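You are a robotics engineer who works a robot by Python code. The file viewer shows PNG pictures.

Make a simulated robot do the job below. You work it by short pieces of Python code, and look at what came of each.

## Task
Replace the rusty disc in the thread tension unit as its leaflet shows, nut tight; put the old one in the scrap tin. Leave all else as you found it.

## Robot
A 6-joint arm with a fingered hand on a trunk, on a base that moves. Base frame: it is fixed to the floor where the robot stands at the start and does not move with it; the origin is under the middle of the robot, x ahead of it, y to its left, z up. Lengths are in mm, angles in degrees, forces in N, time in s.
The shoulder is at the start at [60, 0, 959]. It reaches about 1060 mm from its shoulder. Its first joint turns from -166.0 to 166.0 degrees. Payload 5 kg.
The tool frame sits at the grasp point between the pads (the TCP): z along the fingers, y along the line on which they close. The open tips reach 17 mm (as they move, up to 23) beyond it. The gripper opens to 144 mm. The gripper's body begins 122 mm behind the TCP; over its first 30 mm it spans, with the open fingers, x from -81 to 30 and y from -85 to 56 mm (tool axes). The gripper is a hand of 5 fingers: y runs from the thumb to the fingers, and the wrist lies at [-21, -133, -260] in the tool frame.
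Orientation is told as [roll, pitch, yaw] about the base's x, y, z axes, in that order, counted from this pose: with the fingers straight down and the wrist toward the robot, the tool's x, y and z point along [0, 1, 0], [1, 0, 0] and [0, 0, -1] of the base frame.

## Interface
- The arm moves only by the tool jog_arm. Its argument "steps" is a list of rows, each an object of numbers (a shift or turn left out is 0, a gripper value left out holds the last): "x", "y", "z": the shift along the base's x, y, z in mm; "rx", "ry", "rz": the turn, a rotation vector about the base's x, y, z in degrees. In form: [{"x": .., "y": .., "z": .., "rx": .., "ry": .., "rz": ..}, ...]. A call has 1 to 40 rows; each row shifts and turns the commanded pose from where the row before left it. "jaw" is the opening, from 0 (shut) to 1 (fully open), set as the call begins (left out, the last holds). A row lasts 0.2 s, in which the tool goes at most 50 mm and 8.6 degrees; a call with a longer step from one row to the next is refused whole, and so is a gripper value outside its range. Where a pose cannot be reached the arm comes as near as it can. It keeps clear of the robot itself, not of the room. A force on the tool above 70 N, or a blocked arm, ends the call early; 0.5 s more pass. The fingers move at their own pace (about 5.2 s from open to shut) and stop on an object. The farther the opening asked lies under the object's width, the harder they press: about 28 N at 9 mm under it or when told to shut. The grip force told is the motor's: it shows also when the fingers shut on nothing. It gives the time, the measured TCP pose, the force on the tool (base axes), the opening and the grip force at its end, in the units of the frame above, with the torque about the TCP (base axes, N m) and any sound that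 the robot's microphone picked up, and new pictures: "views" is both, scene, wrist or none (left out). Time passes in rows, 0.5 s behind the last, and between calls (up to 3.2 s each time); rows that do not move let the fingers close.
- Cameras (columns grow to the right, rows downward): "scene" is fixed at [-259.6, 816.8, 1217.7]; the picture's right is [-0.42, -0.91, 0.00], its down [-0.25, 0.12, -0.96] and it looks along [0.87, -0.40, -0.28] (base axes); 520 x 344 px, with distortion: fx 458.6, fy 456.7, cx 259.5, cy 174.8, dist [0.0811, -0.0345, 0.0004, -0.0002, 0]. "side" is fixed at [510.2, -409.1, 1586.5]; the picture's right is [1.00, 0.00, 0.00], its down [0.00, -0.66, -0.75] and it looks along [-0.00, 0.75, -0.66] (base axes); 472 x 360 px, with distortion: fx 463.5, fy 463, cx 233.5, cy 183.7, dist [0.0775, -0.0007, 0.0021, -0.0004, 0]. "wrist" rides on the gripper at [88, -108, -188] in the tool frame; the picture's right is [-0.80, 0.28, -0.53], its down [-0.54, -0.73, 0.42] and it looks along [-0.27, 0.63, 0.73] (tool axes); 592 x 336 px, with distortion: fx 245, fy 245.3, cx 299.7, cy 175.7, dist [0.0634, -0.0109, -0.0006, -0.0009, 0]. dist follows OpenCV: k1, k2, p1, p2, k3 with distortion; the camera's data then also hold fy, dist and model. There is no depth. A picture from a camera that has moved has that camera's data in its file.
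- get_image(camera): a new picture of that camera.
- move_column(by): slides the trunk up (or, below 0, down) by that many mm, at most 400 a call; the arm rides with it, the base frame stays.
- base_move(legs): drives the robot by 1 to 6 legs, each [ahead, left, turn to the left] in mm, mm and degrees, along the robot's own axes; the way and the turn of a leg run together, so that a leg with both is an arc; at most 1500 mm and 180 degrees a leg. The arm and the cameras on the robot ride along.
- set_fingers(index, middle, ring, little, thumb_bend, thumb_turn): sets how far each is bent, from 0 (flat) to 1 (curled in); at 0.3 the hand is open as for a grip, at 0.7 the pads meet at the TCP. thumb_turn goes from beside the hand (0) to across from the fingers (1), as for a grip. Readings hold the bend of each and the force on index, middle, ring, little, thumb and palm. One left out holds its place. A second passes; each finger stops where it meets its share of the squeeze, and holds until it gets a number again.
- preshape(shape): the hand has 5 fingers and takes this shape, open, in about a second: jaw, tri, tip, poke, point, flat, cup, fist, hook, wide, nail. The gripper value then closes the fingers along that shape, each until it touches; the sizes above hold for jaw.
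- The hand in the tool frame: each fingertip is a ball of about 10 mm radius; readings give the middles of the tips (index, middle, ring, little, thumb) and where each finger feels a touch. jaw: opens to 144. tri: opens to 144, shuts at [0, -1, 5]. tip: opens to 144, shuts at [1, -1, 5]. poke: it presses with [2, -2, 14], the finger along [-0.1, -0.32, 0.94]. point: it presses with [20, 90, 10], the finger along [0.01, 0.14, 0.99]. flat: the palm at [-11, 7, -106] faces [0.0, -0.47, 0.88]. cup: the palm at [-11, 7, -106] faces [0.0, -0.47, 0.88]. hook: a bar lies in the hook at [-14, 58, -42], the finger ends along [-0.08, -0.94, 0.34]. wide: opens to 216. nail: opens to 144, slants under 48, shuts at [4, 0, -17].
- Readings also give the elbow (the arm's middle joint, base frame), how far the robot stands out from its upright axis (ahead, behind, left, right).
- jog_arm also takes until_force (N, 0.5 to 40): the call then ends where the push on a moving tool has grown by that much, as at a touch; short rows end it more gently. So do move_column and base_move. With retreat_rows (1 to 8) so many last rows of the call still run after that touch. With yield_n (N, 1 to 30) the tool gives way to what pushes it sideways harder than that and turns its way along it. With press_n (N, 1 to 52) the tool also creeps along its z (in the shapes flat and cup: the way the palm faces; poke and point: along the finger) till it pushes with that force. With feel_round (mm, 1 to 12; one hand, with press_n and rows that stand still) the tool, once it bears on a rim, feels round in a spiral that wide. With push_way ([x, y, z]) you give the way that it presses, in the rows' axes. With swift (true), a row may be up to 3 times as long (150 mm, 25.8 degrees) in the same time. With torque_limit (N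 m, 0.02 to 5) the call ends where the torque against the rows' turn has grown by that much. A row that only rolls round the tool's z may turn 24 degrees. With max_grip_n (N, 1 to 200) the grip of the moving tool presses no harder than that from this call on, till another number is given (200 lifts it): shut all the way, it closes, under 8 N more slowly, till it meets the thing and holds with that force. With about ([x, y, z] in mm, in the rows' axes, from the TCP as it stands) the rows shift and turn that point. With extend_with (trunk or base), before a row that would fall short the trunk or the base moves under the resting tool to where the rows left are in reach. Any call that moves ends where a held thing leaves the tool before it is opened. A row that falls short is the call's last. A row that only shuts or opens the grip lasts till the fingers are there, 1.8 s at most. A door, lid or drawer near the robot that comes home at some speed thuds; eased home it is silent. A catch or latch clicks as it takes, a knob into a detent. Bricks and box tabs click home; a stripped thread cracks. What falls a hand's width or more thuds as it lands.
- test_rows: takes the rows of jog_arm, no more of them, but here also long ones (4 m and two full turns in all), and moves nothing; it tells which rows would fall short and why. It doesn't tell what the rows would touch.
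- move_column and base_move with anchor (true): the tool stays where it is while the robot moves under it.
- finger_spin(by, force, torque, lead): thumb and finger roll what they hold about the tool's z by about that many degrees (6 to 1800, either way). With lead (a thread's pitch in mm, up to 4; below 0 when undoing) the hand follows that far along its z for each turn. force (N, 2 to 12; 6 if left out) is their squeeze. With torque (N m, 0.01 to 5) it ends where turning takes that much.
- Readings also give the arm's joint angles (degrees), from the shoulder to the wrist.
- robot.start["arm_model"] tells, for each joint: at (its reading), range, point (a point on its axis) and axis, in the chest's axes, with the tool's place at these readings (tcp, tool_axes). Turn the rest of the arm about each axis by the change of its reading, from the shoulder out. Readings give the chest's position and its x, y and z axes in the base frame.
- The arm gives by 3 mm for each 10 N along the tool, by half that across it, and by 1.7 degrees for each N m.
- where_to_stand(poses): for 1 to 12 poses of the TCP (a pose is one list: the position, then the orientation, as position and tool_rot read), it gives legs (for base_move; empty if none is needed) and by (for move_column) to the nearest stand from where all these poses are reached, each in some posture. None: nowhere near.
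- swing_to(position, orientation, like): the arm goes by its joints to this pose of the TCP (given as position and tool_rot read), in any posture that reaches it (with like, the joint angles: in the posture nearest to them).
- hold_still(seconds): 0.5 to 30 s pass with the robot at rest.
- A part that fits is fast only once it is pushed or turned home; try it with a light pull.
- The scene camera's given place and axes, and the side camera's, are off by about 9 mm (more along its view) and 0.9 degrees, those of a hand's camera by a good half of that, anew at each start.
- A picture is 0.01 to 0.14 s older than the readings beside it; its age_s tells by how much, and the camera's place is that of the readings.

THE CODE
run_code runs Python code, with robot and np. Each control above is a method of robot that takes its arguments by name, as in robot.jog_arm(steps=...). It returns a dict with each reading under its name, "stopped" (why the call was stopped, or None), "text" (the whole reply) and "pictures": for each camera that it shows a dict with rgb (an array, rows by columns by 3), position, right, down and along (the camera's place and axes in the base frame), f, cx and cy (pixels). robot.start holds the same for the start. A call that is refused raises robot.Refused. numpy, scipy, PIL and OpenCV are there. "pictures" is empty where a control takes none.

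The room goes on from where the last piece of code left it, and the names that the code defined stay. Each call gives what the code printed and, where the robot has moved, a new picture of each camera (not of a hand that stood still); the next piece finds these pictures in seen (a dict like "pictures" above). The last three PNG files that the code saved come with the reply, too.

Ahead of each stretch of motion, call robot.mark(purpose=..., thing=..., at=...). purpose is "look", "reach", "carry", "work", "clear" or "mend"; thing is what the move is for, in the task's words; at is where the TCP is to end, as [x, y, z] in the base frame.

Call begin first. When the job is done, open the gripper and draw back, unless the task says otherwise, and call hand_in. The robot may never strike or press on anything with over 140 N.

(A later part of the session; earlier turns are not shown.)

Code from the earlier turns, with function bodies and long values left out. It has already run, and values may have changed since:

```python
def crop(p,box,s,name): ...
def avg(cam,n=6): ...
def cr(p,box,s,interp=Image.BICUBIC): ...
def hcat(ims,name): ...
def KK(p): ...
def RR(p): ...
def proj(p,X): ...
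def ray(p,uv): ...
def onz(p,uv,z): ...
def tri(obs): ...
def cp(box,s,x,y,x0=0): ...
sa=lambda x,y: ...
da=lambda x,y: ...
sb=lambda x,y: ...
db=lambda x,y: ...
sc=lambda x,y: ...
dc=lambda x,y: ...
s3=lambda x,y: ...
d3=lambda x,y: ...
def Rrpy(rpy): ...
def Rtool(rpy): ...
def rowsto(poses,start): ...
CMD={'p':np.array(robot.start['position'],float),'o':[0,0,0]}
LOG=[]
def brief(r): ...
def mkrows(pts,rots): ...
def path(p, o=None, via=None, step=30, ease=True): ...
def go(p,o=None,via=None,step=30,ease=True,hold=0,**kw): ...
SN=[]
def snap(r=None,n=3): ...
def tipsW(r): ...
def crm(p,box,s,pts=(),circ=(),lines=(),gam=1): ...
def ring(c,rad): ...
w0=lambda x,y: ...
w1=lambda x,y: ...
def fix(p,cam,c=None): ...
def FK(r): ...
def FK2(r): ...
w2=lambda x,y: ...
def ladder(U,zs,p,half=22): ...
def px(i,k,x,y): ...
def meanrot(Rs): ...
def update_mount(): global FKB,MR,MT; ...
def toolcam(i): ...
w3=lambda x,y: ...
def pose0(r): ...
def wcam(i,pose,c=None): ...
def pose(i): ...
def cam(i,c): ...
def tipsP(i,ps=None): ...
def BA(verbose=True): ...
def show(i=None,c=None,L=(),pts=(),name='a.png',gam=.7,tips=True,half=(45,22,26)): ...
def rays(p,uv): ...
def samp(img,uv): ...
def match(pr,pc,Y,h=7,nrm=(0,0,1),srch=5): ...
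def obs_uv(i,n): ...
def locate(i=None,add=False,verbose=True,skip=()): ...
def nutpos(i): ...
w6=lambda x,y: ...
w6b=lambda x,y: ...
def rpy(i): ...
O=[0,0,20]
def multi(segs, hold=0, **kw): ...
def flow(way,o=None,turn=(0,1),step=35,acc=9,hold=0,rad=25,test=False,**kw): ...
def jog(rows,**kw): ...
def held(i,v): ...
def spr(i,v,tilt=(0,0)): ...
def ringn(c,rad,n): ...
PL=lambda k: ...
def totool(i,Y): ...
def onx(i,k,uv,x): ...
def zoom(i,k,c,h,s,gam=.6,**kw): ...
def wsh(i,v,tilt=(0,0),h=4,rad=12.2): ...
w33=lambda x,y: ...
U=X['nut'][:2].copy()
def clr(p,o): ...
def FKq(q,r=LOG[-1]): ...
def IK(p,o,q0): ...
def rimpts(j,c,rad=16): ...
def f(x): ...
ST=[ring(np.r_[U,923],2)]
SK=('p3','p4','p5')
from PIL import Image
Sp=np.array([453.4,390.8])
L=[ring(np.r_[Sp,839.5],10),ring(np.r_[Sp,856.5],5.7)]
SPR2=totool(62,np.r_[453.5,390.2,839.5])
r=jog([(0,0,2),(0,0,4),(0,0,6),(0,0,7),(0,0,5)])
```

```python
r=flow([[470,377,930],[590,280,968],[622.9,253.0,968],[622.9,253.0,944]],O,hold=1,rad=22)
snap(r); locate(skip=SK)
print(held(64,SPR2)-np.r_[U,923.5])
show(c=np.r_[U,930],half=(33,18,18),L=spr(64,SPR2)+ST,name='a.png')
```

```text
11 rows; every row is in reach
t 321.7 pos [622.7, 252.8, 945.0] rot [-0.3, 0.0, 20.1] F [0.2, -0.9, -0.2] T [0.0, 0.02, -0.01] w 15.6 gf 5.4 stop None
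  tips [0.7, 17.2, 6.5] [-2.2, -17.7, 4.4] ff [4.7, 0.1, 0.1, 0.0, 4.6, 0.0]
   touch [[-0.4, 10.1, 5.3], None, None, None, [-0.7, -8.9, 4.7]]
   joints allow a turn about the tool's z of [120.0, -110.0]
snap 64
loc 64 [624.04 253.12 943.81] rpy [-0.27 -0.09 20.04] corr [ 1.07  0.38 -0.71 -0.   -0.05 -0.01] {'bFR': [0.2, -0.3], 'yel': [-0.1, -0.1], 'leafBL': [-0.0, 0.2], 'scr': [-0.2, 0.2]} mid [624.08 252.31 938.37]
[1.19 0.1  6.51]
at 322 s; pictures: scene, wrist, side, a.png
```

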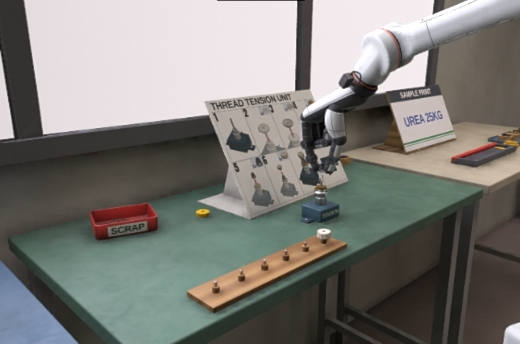

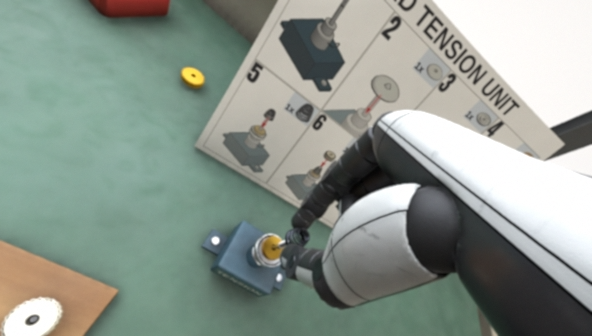

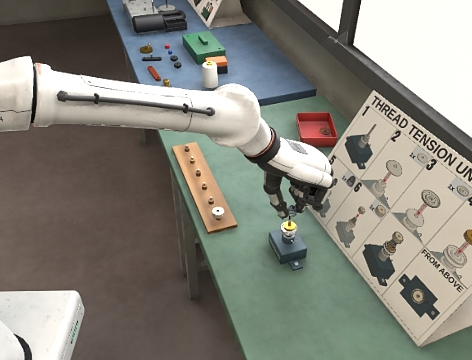

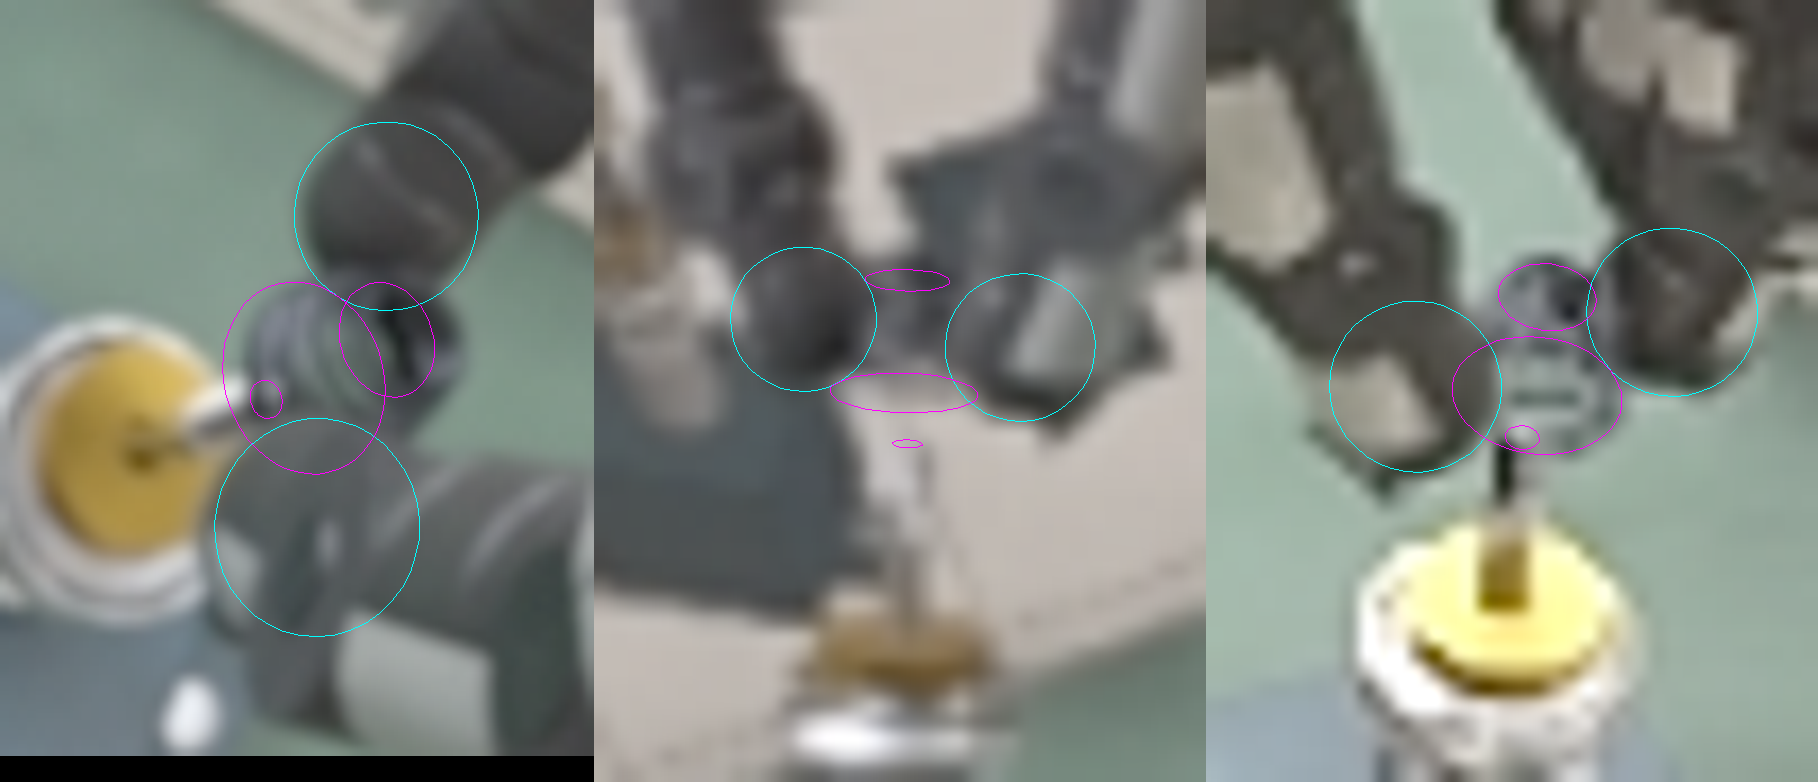

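```python
r=jog([(-.7,.2,-2),(-.5,.2,-2)]+[(0,0,-2.5)]*11+[(0,0,-1.5)]*2+[(0,0,-1)]*2,until_force=3)
snap(r); locate(skip=SK)
print(held(65,SPR2)-np.r_[U,894.7])
show(c=np.r_[U,905],half=(33,18,18),L=spr(65,SPR2)+ST,name='a.png')
```

```text
t 325.6 pos [621.7, 253.2, 907.6] rot [-0.4, -0.2, 20.0] F [0.8, -0.2, 1.3] T [-0.01, -0.02, 0.0] w 15.6 gf 4.2 stop None
  tips [0.7, 17.2, 6.5] [-2.2, -17.7, 4.4] ff [5.4, 0.0, 0.0, 0.0, 4.6, 0.0]
   touch [[0.3, 9.9, 5.5], None, None, None, [-1.1, -8.9, 3.3]]
   joints allow a turn about the tool's z of [130.0, 0.0]
snap 65
loc 65 [622.01 253.63 907.82] rpy [-0.32 -0.2  20.02] corr [ 0.3   0.66 -0.35  0.02 -0.01 -0.  ] {'bFR': [0.1, -0.1], 'yel': [-0.1, -0.0], 'leafBL': [0.0, 0.1], 'scr': [-0.1, 0.1]} mid [622.06 252.82 902.38]
[-0.81  0.61 -0.68]
at 326 s; pictures: scene, wrist, side, a.png
```

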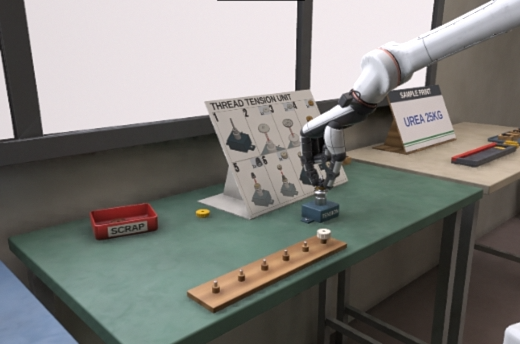

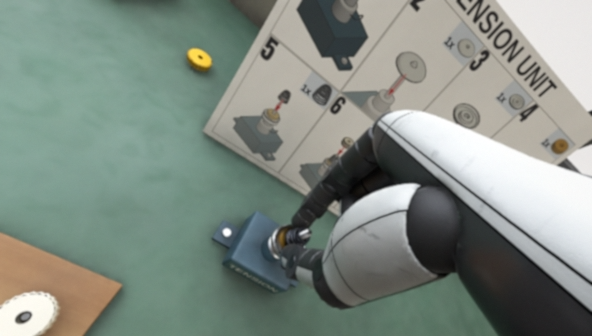

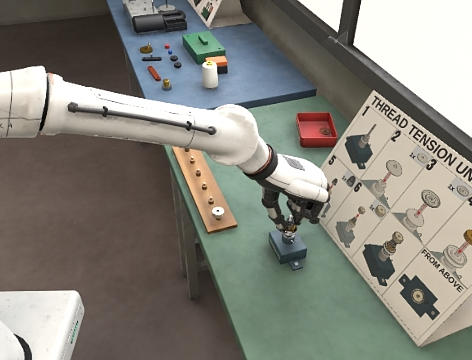

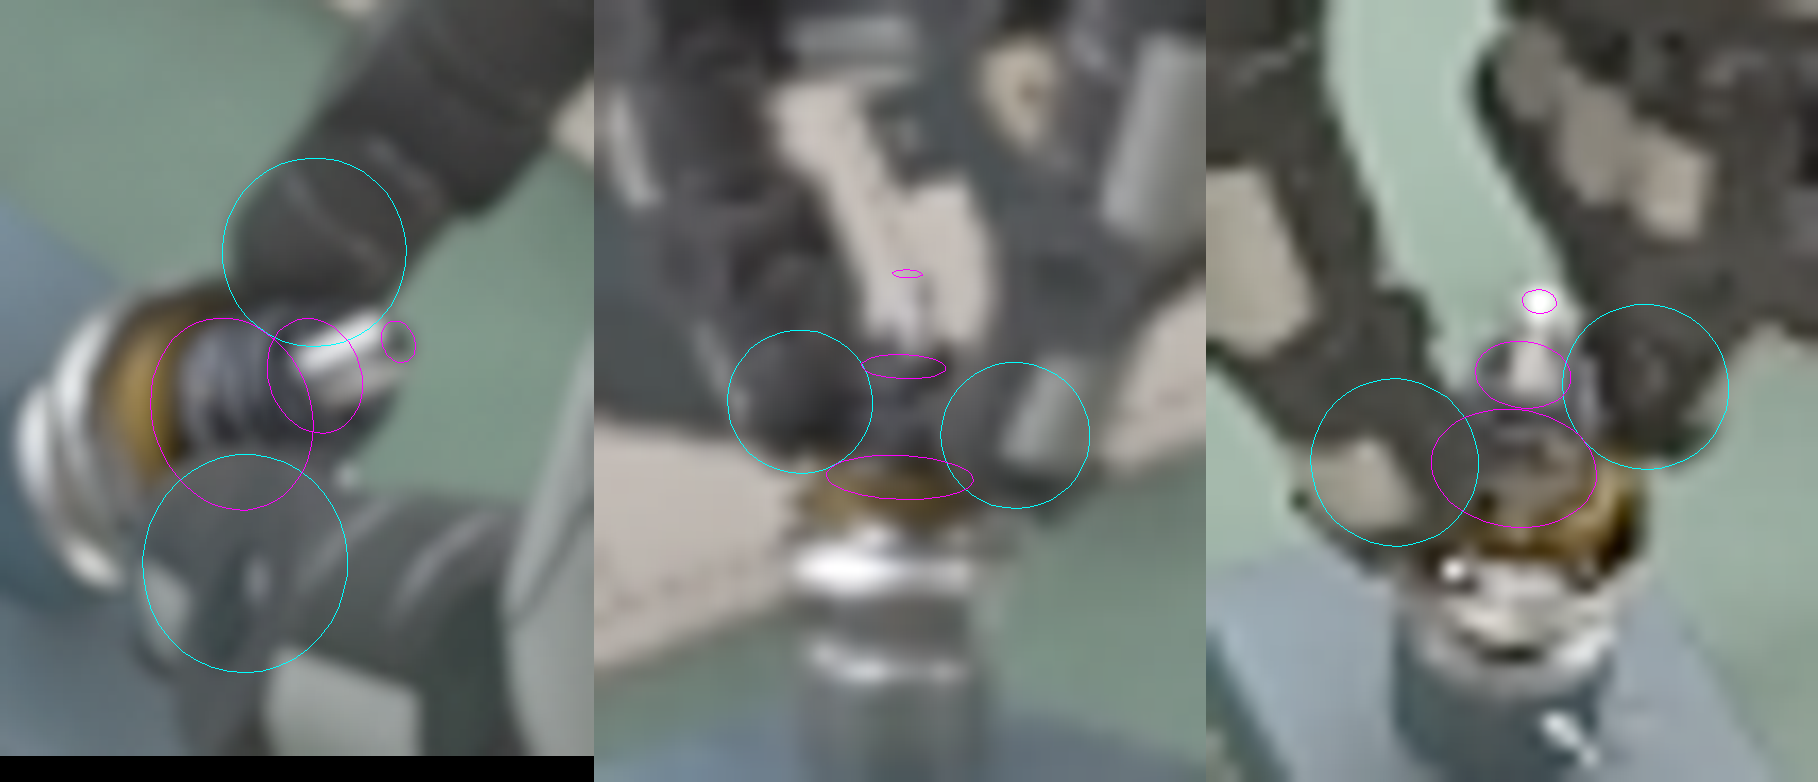

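```python
robot.mark(purpose='clear',thing='spring',at=[622.5,253.4,955])
r=jog([(0,0,0)],jaw=.27)
robot.mark(purpose='reach',thing='nut',at=[473.0,339.6,853.5])
CMD['p']=pose(65)[0].copy()
r=flow([[622.5,253.4,965],[500,324,925],[473.3,339.6,895],[473.3,339.6,870]],O,hold=1,rad=20)
snap(r); locate(skip=('p4','p5','bNR','bFR'))
Np=np.array([472.2,339.2])
LN=[ring(np.r_[Np,854.5],13),ring(np.r_[Np,854.5],3)]
show(c=np.r_[Np,855],half=(36,20,20),L=LN,name='a.png')
show(c=np.r_[U,900],half=(33,14,14),L=ST,tips=False,name='b.png')
show(9,c=np.r_[U,900],half=(33,14,14),L=ST,tips=False,name='c.png')
```

```text
t 327.3 pos [621.4, 252.3, 907.8] rot [-0.4, -0.1, 20.0] F [-1.2, -1.0, 0.0] T [-0.04, -0.01, 0.03] w 39.3 gf 0.0 stop None
  tips [-0.6, 30.1, 5.7] [0.2, -30.0, 3.8] ff [0.0, 0.0, 0.0, 0.1, 0.0, 0.0]
   mean force [-0.01, 0.18, 0.25]
   joints allow a turn about the tool's z of [130.0, 0.0]
11 rows; every row is in reach
t 329.8 pos [470.3, 340.2, 869.1] rot [-0.4, -0.1, 20.0] F [-0.7, -0.4, 0.5] T [-0.01, 0.03, 0.01] w 39.3 gf 0.0 stop None
  tips [-0.6, 30.1, 5.7] [0.2, -30.0, 3.8] ff [0.1, 0.0, 0.0, 0.1, 0.1, 0.0]
   joints allow a turn about the tool's z of [200.0, 0.0]
snap 66
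loc 66 [472.23 340.09 868.38] rpy [-0.53 -0.13 20.06] corr [ 0.98  0.22 -1.21 -0.17 -0.05  0.06] {'p1': [-0.0, 0.1], 'p2': [0.1, 0.0], 'p3': [-0.1, -0.2], 'yel': [-0.0, -0.0], 'leafBL': [-0.0, -0.0]} mid [472.37 339.88 863.63]
at 330 s; pictures: scene, wrist, side, a.png, b.png, c.png
```

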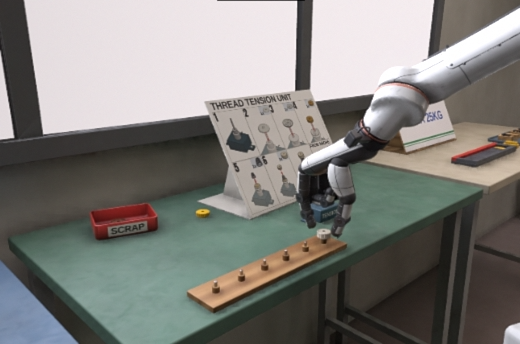

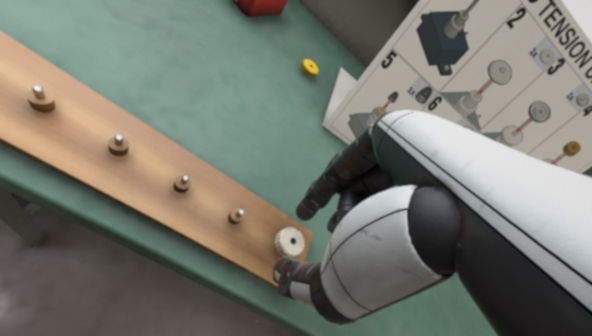

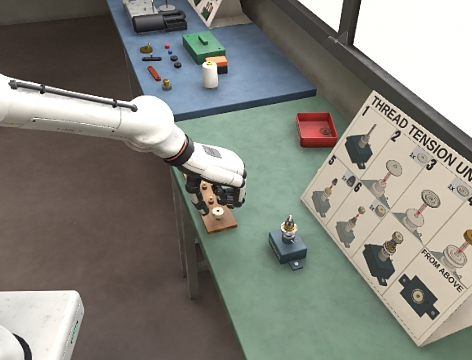

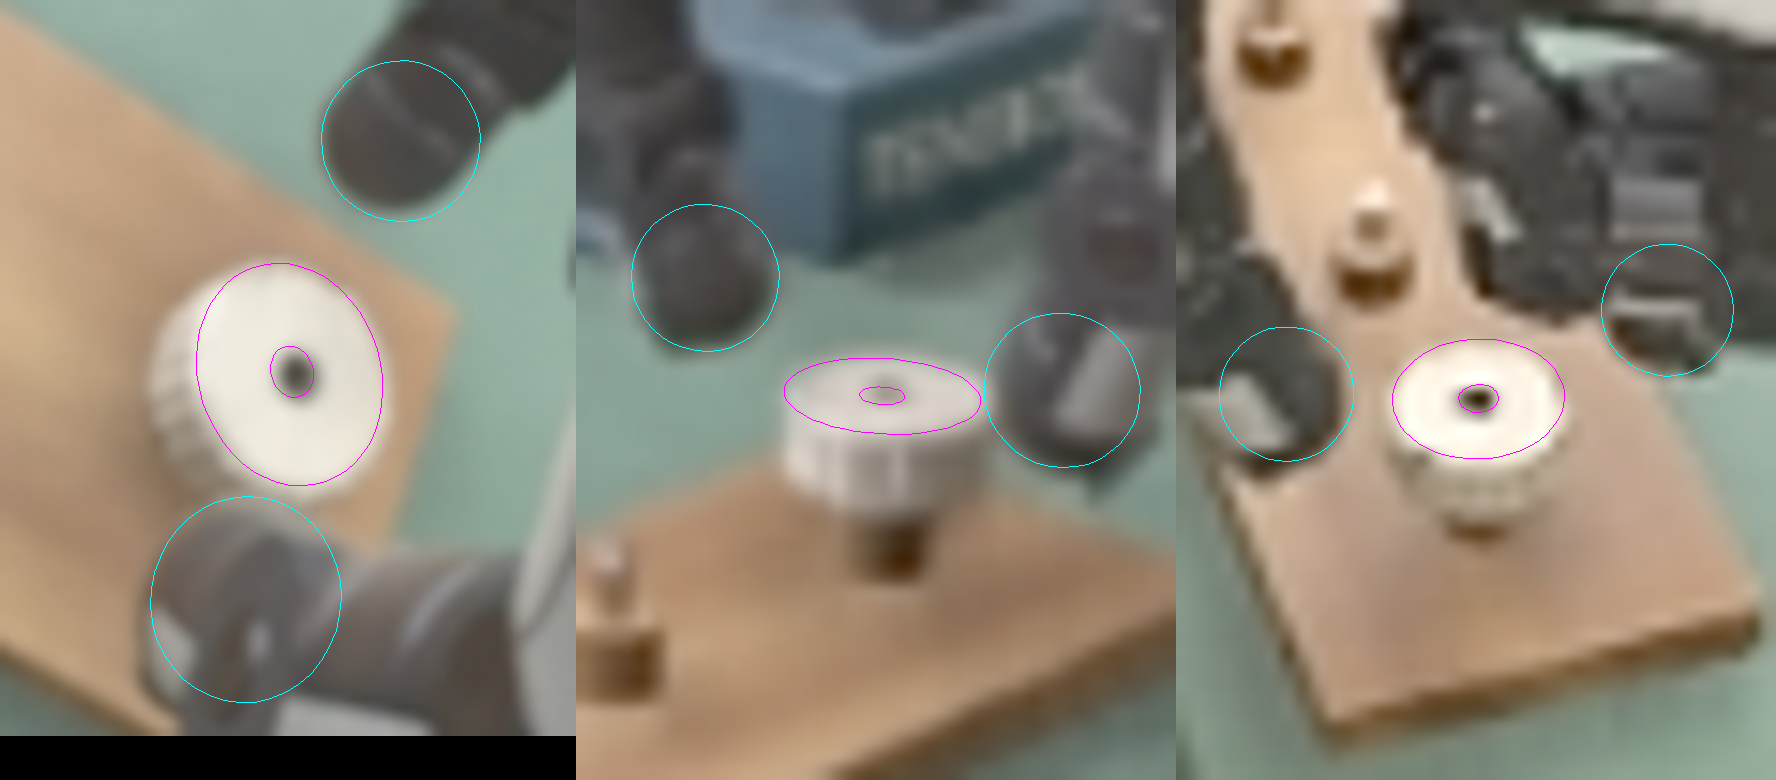

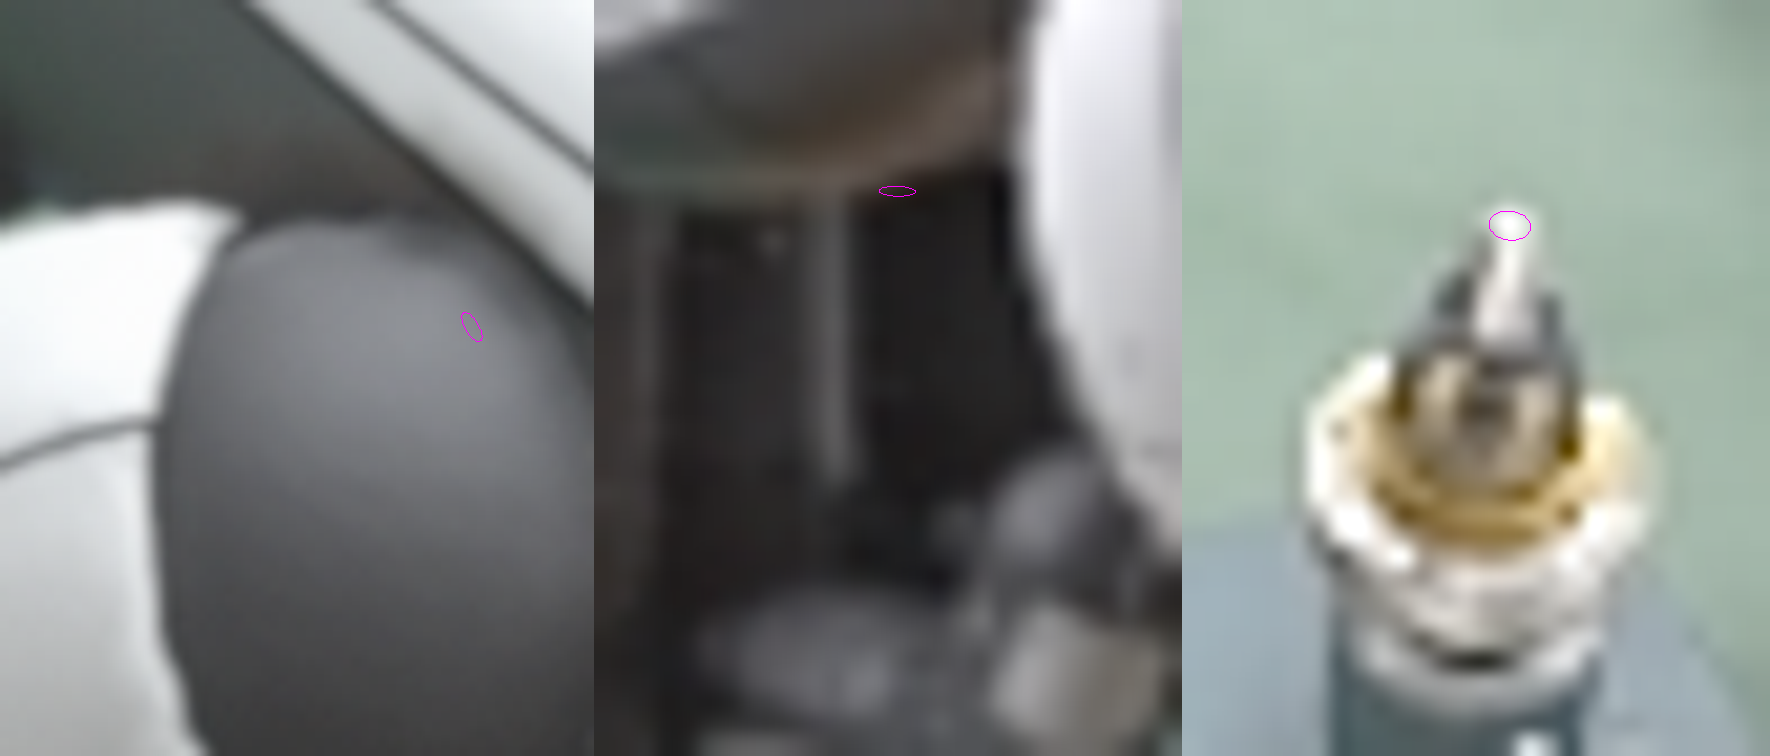

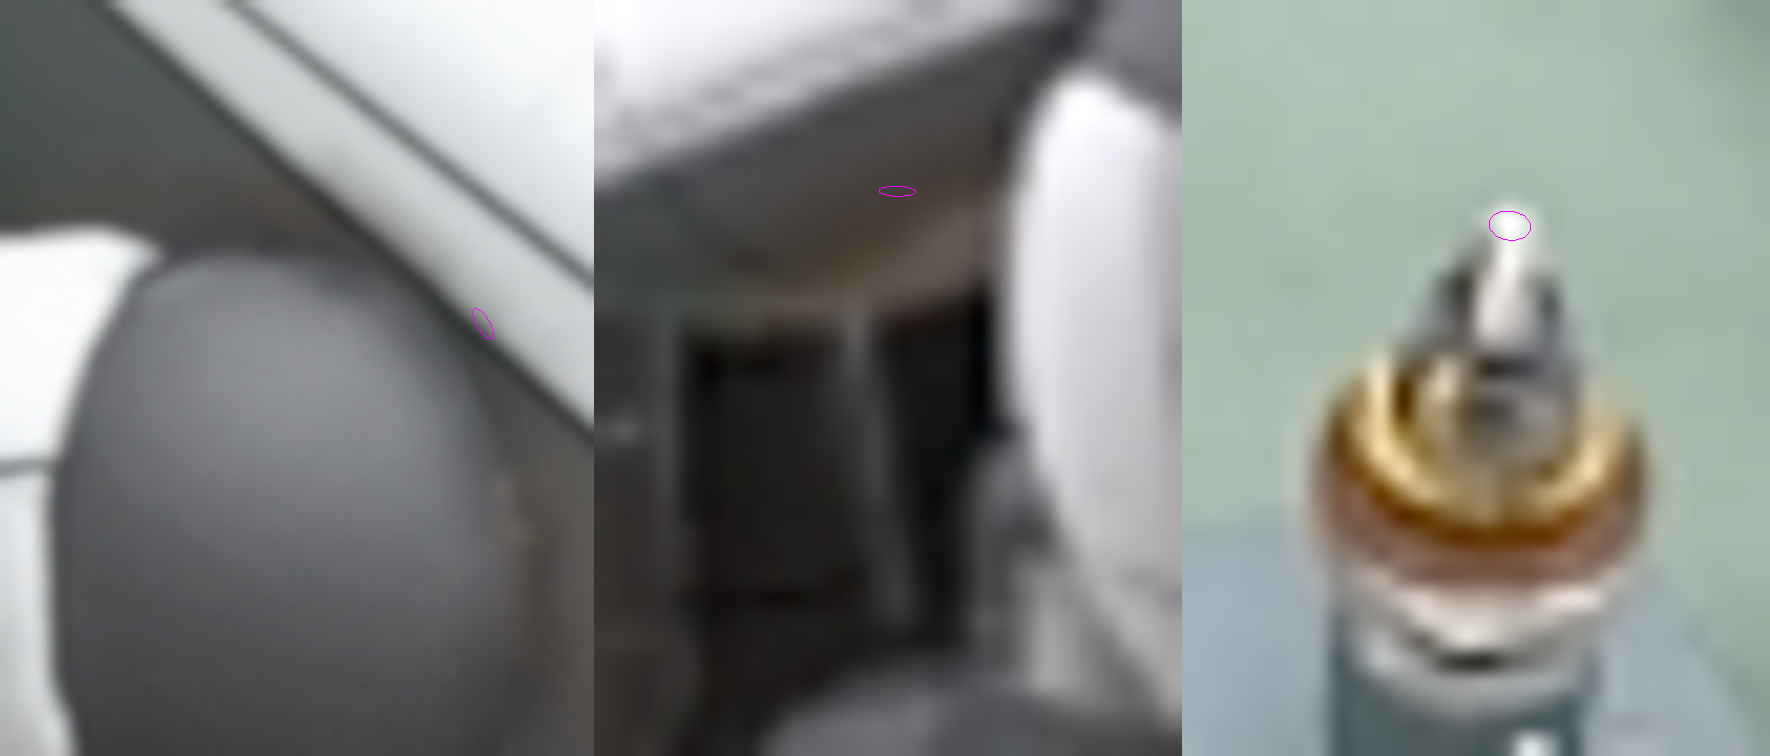

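```python
show(64,c=np.r_[U,890],half=(22,14,14),tips=False,name='a.png',gam=1)
show(12,c=np.r_[U,890],half=(22,14,14),tips=False,name='b.png',gam=1)
im=Image.fromarray(SN[66]['side']['rgb']).crop((295,85,472,350)); im.resize((im.width*5,im.height*5),Image.LANCZOS).save('c.png')
for r in LOG:
    if 'roll' in r['text'] or 'stroke' in r['text']: print(r['text'][:700]); print('---')
```

```text
clock: 48.2
position: [622.5, 251.1, 929.2]
tool_rot: [-0.2, -0.1, 19.9]
contact_force: [0.0, 1.1, -0.1]
mean force: [0.04, 0.18, -0.12]
torque: [-0.01, -0.01, 0.01]
gripper_width: 31.8
finger_force: 0.1
shape: tip
bend: [0.6, 0.95, 0.97, 0.97, 0.61, 1.0]
finger forces: [0.0, 0.0, 0.0, 0.0, 0.0, 0.0]
fingertips: [[0.1, 26.0, 6.1], [-11.7, -5.0, -71.3], [-36.3, -8.8, -82.9], [-51.3, -11.3, -89.3], [-0.3, -28.6, 4.0]]
joint angles: [-22.7, 7.3, 0.0, 104.2, -12.7, 36.3, -4.4]
elbow: [139.3, 30.1, 1302.4]
trunk travel left (down, up): [-368.0, 222.0]
robot x, y, heading: [0.6, 0.8, 0.2]
stands out: [690.0, 319.0, 319.0, 319.0]
chest position: [1.3, 1.1, 958.6]
chest axes: [[1.0, 0.0, -0.0009], [
---
clock: 124.8
position: [622.6, 252.4, 932.5]
tool_rot: [-1.0, -0.6, 120.1]
contact_force: [0.6, 0.4, 0.2]
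mean force: [-0.07, -0.17, -0.25]
torque: [0.02, -0.01, 0.0]
gripper_width: 30.5
finger_force: 0.0
shape: tip
bend: [0.6, 0.95, 0.96, 0.98, 0.62, 1.0]
finger forces: [0.0, 0.0, 0.0, 0.0, 0.0, 0.0]
fingertips: [[0.6, 26.2, 6.1], [-11.7, -5.0, -71.3], [-35.6, -9.8, -80.6], [-52.0, -10.4, -91.2], [-0.7, -26.8, 5.5]]
joint angles: [-12.4, 37.7, 0.0, 60.8, -1.6, 113.8, -147.4]
elbow: [298.8, 52.9, 1212.5]
trunk travel left (down, up): [-367.0, 223.0]
robot x, y, heading: [0.6, 0.8, 0.2]
stands out: [772.0, 319.0, 324.0, 319.0]
chest position: [1.0, 1.5, 958.9]
chest axes: [[1.0, 0.0, -0.0015]
---
clock: 184.3
position: [622.3, 252.9, 939.2]
tool_rot: [-1.7, -0.6, 119.6]
contact_force: [-0.1, 0.6, 0.0]
torque: [0.04, 0.01, 0.0]
gripper_width: 23.8
finger_force: 6.0
shape: tip
bend: [0.64, 1.0, 1.0, 1.0, 0.63, 1.0]
finger forces: [5.5, 0.1, 0.0, 0.0, 5.4, 0.0]
fingertips: [[1.3, 20.6, 4.7], [-11.5, -3.0, -82.9], [-36.0, -6.2, -93.7], [-52.9, -7.1, -100.1], [0.2, -22.9, 4.4]]
touch: [[0.0, 11.7, 5.4], -, -, -, [1.7, -13.9, 3.6]]
joint angles: [-12.4, 36.7, 0.0, 61.4, -0.9, 113.1, -146.7]
elbow: [299.5, 53.8, 1214.8]
trunk travel left (down, up): [-368.0, 222.0]
robot x, y, heading: [0.6, 0.8, 0.2]
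stands out: [768.0, 319.0, 325.0, 319.0]
chest position: [1.0, 1.5, 958.9]
chest axes: [[1
---
at 330 s; pictures: a.png, b.png, c.png
```

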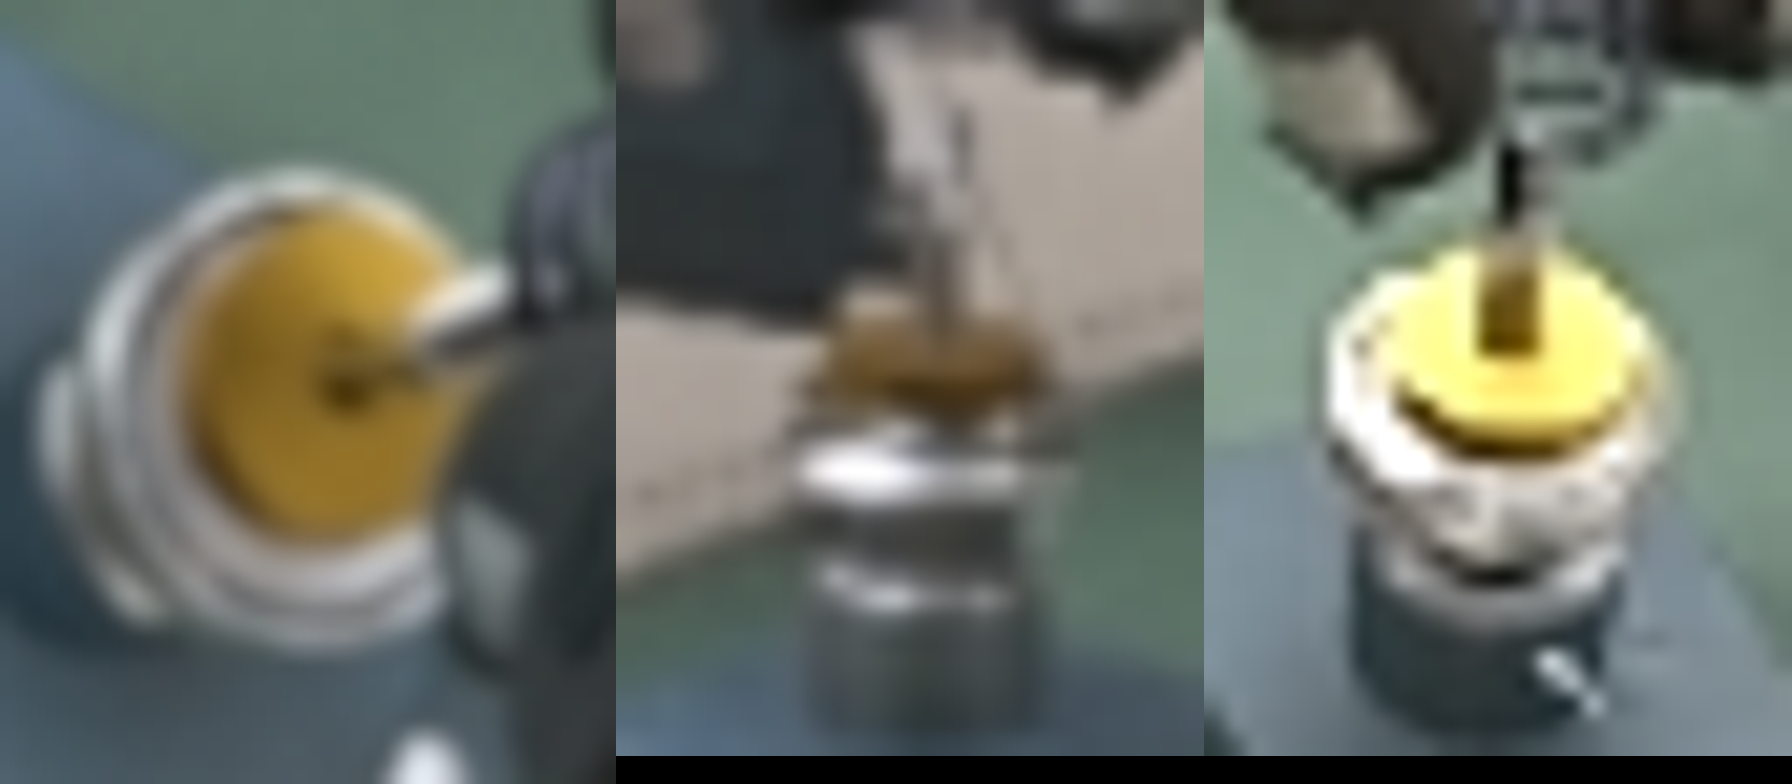

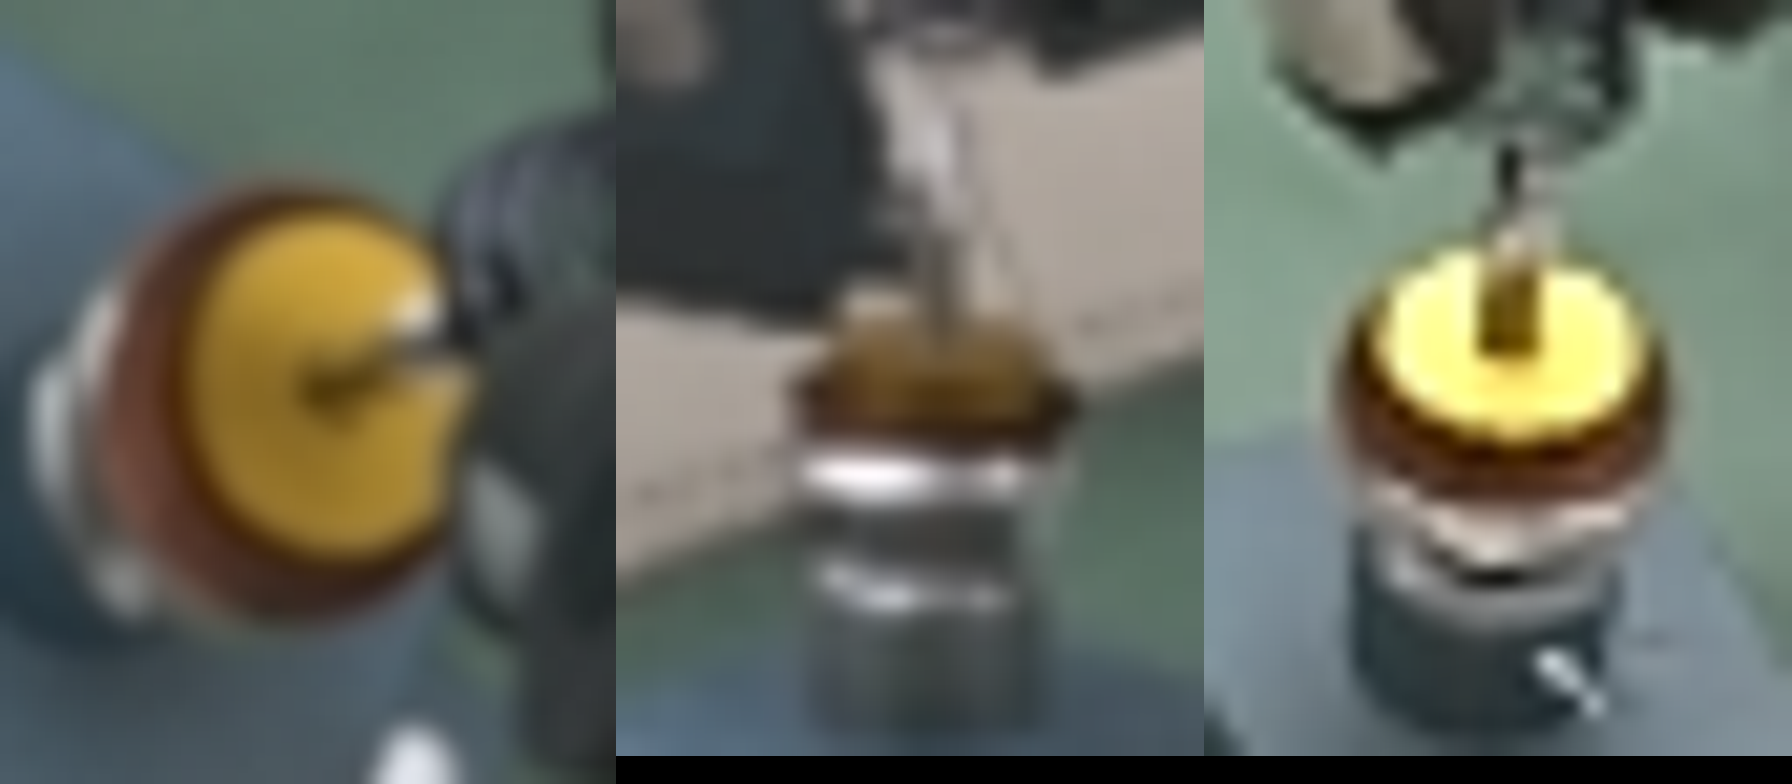

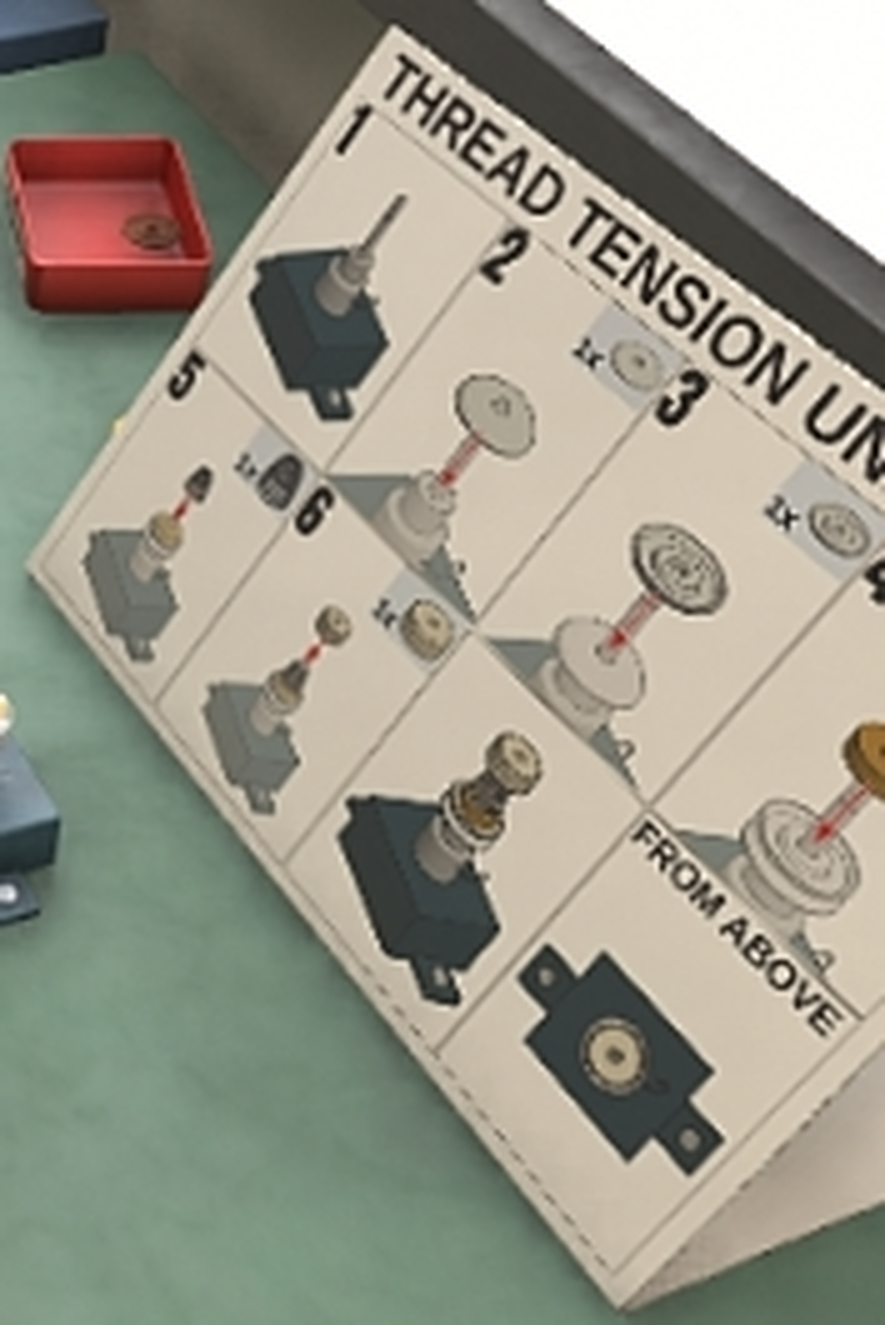

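```python
for r in LOG:
    if 'roll' in r['text'] or 'stroke' in r['text']: print(r['text'][r['text'].find('chest axes'):]); print('---')
print(nutpos(66))
r=jog([(.4,-.4,-3),(.3,-.3,-5),(.1,-.1,-4.5),(0,0,-2)],jaw=.24)
r=jog([(0,0,0)],jaw=0,max_grip_n=6)
snap(r); locate(skip=('p4','p5','bNR','bFR'))
Y=nutpos(67); print(totool(67,Y))
show(c=np.r_[Np,850],half=(33,18,18),L=LN,name='a.png')
```

```text
chest axes: [[1.0, 0.0, -0.0009], [0.0, 1.0, -0.001], [0.0009, 0.001, 1.0]]
fingers rolled: -360.0
strokes: 4
---
chest axes: [[1.0, 0.0, -0.0015], [0.0, 1.0, -0.001], [0.0015, 0.001, 1.0]]
fingers rolled: -820.0
strokes: 6
---
chest axes: [[1.0, 0.0, -0.0014], [0.0, 1.0, -0.001], [0.0014, 0.001, 1.0]]
fingers rolled: -360.0
strokes: 6
stopped: it has come off its thread and is still held
---
nut (array([629.27, 252.09, 925.27]), [array([ 4. , -9.4]), array([-3.4,  4.8])]) 0.6024961365812744 0.2585781064534446
[629.27 252.09 925.27]
t 330.9 pos [474.3, 338.4, 855.5] rot [-0.4, -0.1, 20.0] F [0.3, 1.4, 0.8] T [0.01, 0.03, 0.02] w 33.6 gf 0.0 stop None
  tips [-0.3, 28.3, 5.7] [-0.1, -28.4, 5.5] ff [0.1, 0.0, 0.0, 0.1, 0.0, 0.0]
   joints allow a turn about the tool's z of [200.0, 0.0]
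t 332.2 pos [474.1, 338.5, 855.8] rot [-0.4, -0.2, 20.0] F [0.4, -0.3, -0.6] T [0.02, 0.02, 0.02] w 24.5 gf 6.2 stop None
  tips [1.1, 21.3, 5.3] [-0.6, -23.0, 3.6] ff [5.2, 0.0, 0.0, 0.0, 5.1, 0.1]
   mean force [-0.4, -0.02, 0.26]
   touch [[-0.7, 13.3, 5.0], None, None, None, [0.9, -12.9, 3.8]]
   joints allow a turn about the tool's z of [200.0, 0.0]
snap 67
loc 67 [473.88 339.44 854.56] rpy [-0.42 -0.23 20.11] corr [ 0.2   0.31 -1.19 -0.05 -0.06  0.05] {'p1': [0.1, 0.0], 'p2': [0.1, -0.0], 'p3': [-0.2, 0.1], 'yel': [-0.0, -0.1], 'leafBL': [-0.1, -0.1]} mid [473.02 339.35 850.11]
nut (array([628.09, 234.82, 942.41]), [array([ 4.4, -9.7]), array([-3.2,  4.7])]) 0.6909301824516394 0.2651667165775782
[-151.9   109.21  -86.28]
at 332 s; pictures: scene, wrist, side, a.png
```

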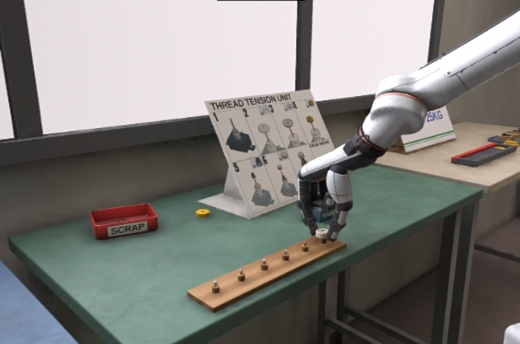

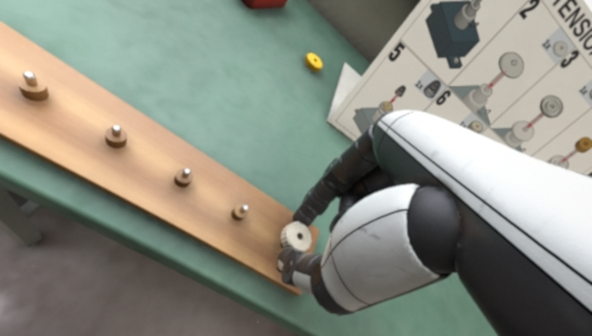

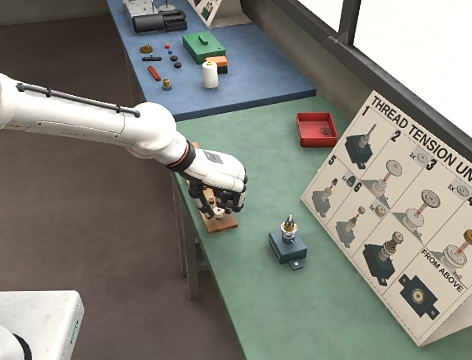

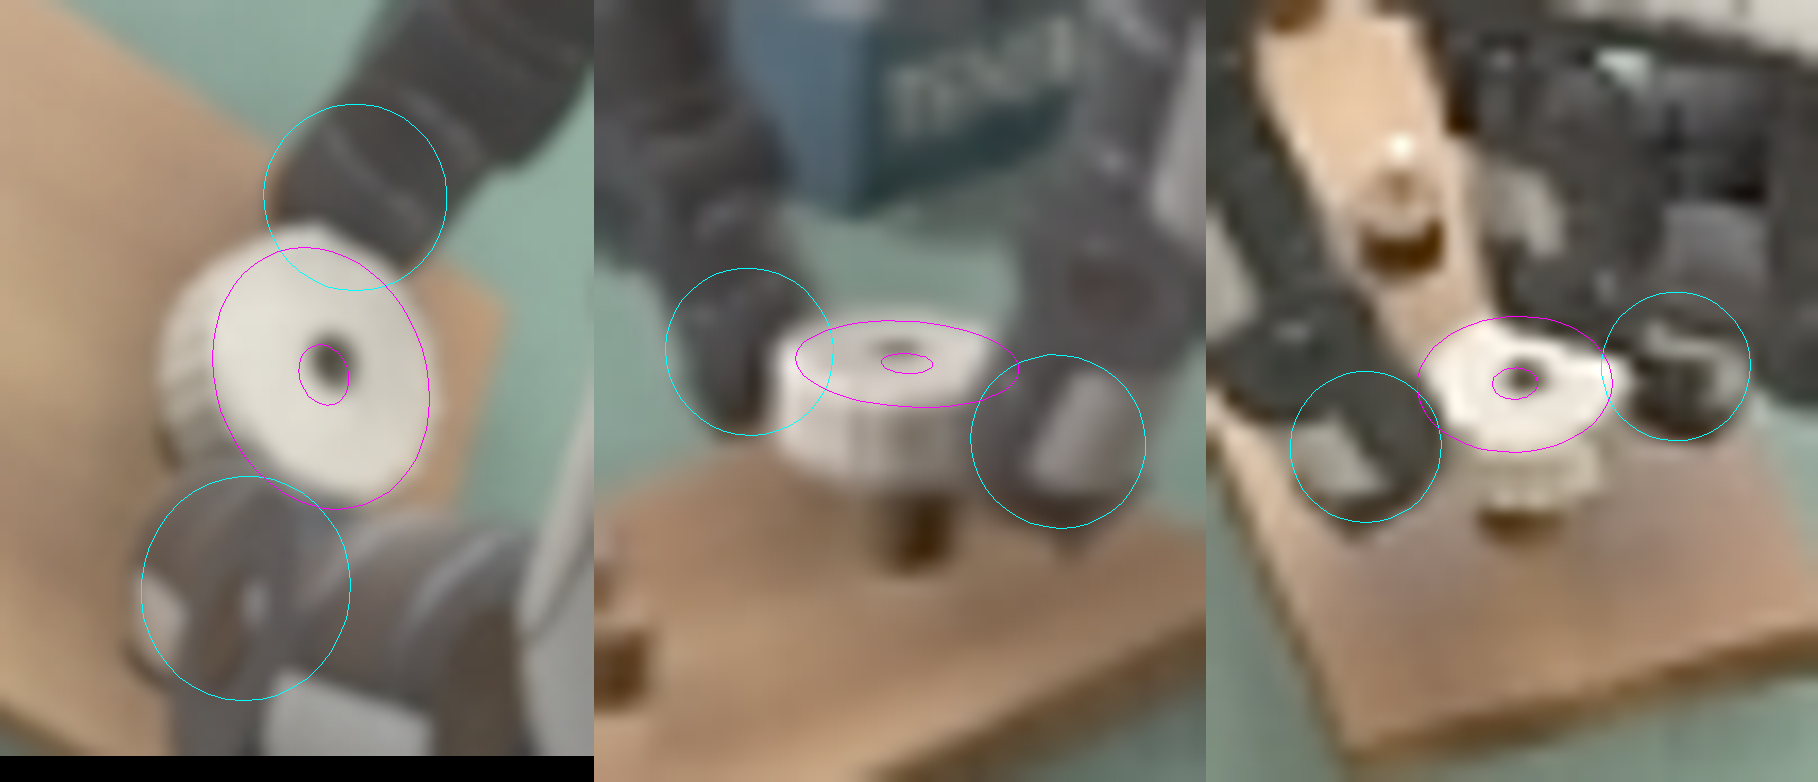

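```python
robot.mark(purpose='carry',thing='nut',at=[623.3,253.1,932])
p=CMD['p']
r=flow([[p[0]-.5,p[1],905],[585,275,968],[622.6,253.2,968],[622.6,253.2,945]],[.3,.1,20],hold=1,rad=22,acc=6)
snap(r); locate(skip=SK)
NT=totool(67,np.array([473.3,339.5,854.9])); print(NT)
Yn=held(68,NT); print(Yn-np.r_[U,923.5])
show(c=np.r_[U,935],half=(33,18,18),L=[ring(Yn,13.3),ring(Yn,3),ring(Yn-[0,0,11],13.3)]+ST,name='a.png')
```

```text
12 rows; every row is in reach
t 335.7 pos [622.8, 253.2, 944.4] rot [-0.3, 0.1, 20.2] F [0.0, -0.2, 0.3] T [0.03, 0.02, 0.0] w 23.7 gf 6.0 stop None
  tips [0.8, 20.1, 4.8] [-0.6, -23.0, 3.6] ff [5.1, 0.0, 0.0, 0.0, 5.2, 0.1]
   touch [[-0.2, 12.8, 5.0], None, None, None, [0.1, -12.7, 4.4]]
   joints allow a turn about the tool's z of [120.0, -110.0]
snap 68
loc 68 [621.63 252.84 944.94] rpy [-0.22  0.03 20.15] corr [-0.17  0.22  0.05  0.04 -0.   -0.02] {'bFR': [-0.0, 0.1], 'yel': [0.0, -0.0], 'leafBL': [0.1, 0.0], 'scr': [-0.1, -0.1]} mid [620.24 252.42 940.74]
[ 0.26 -0.52 -0.34]
[-1.67 -0.12 21.78]
at 336 s; pictures: scene, wrist, side, a.png
```

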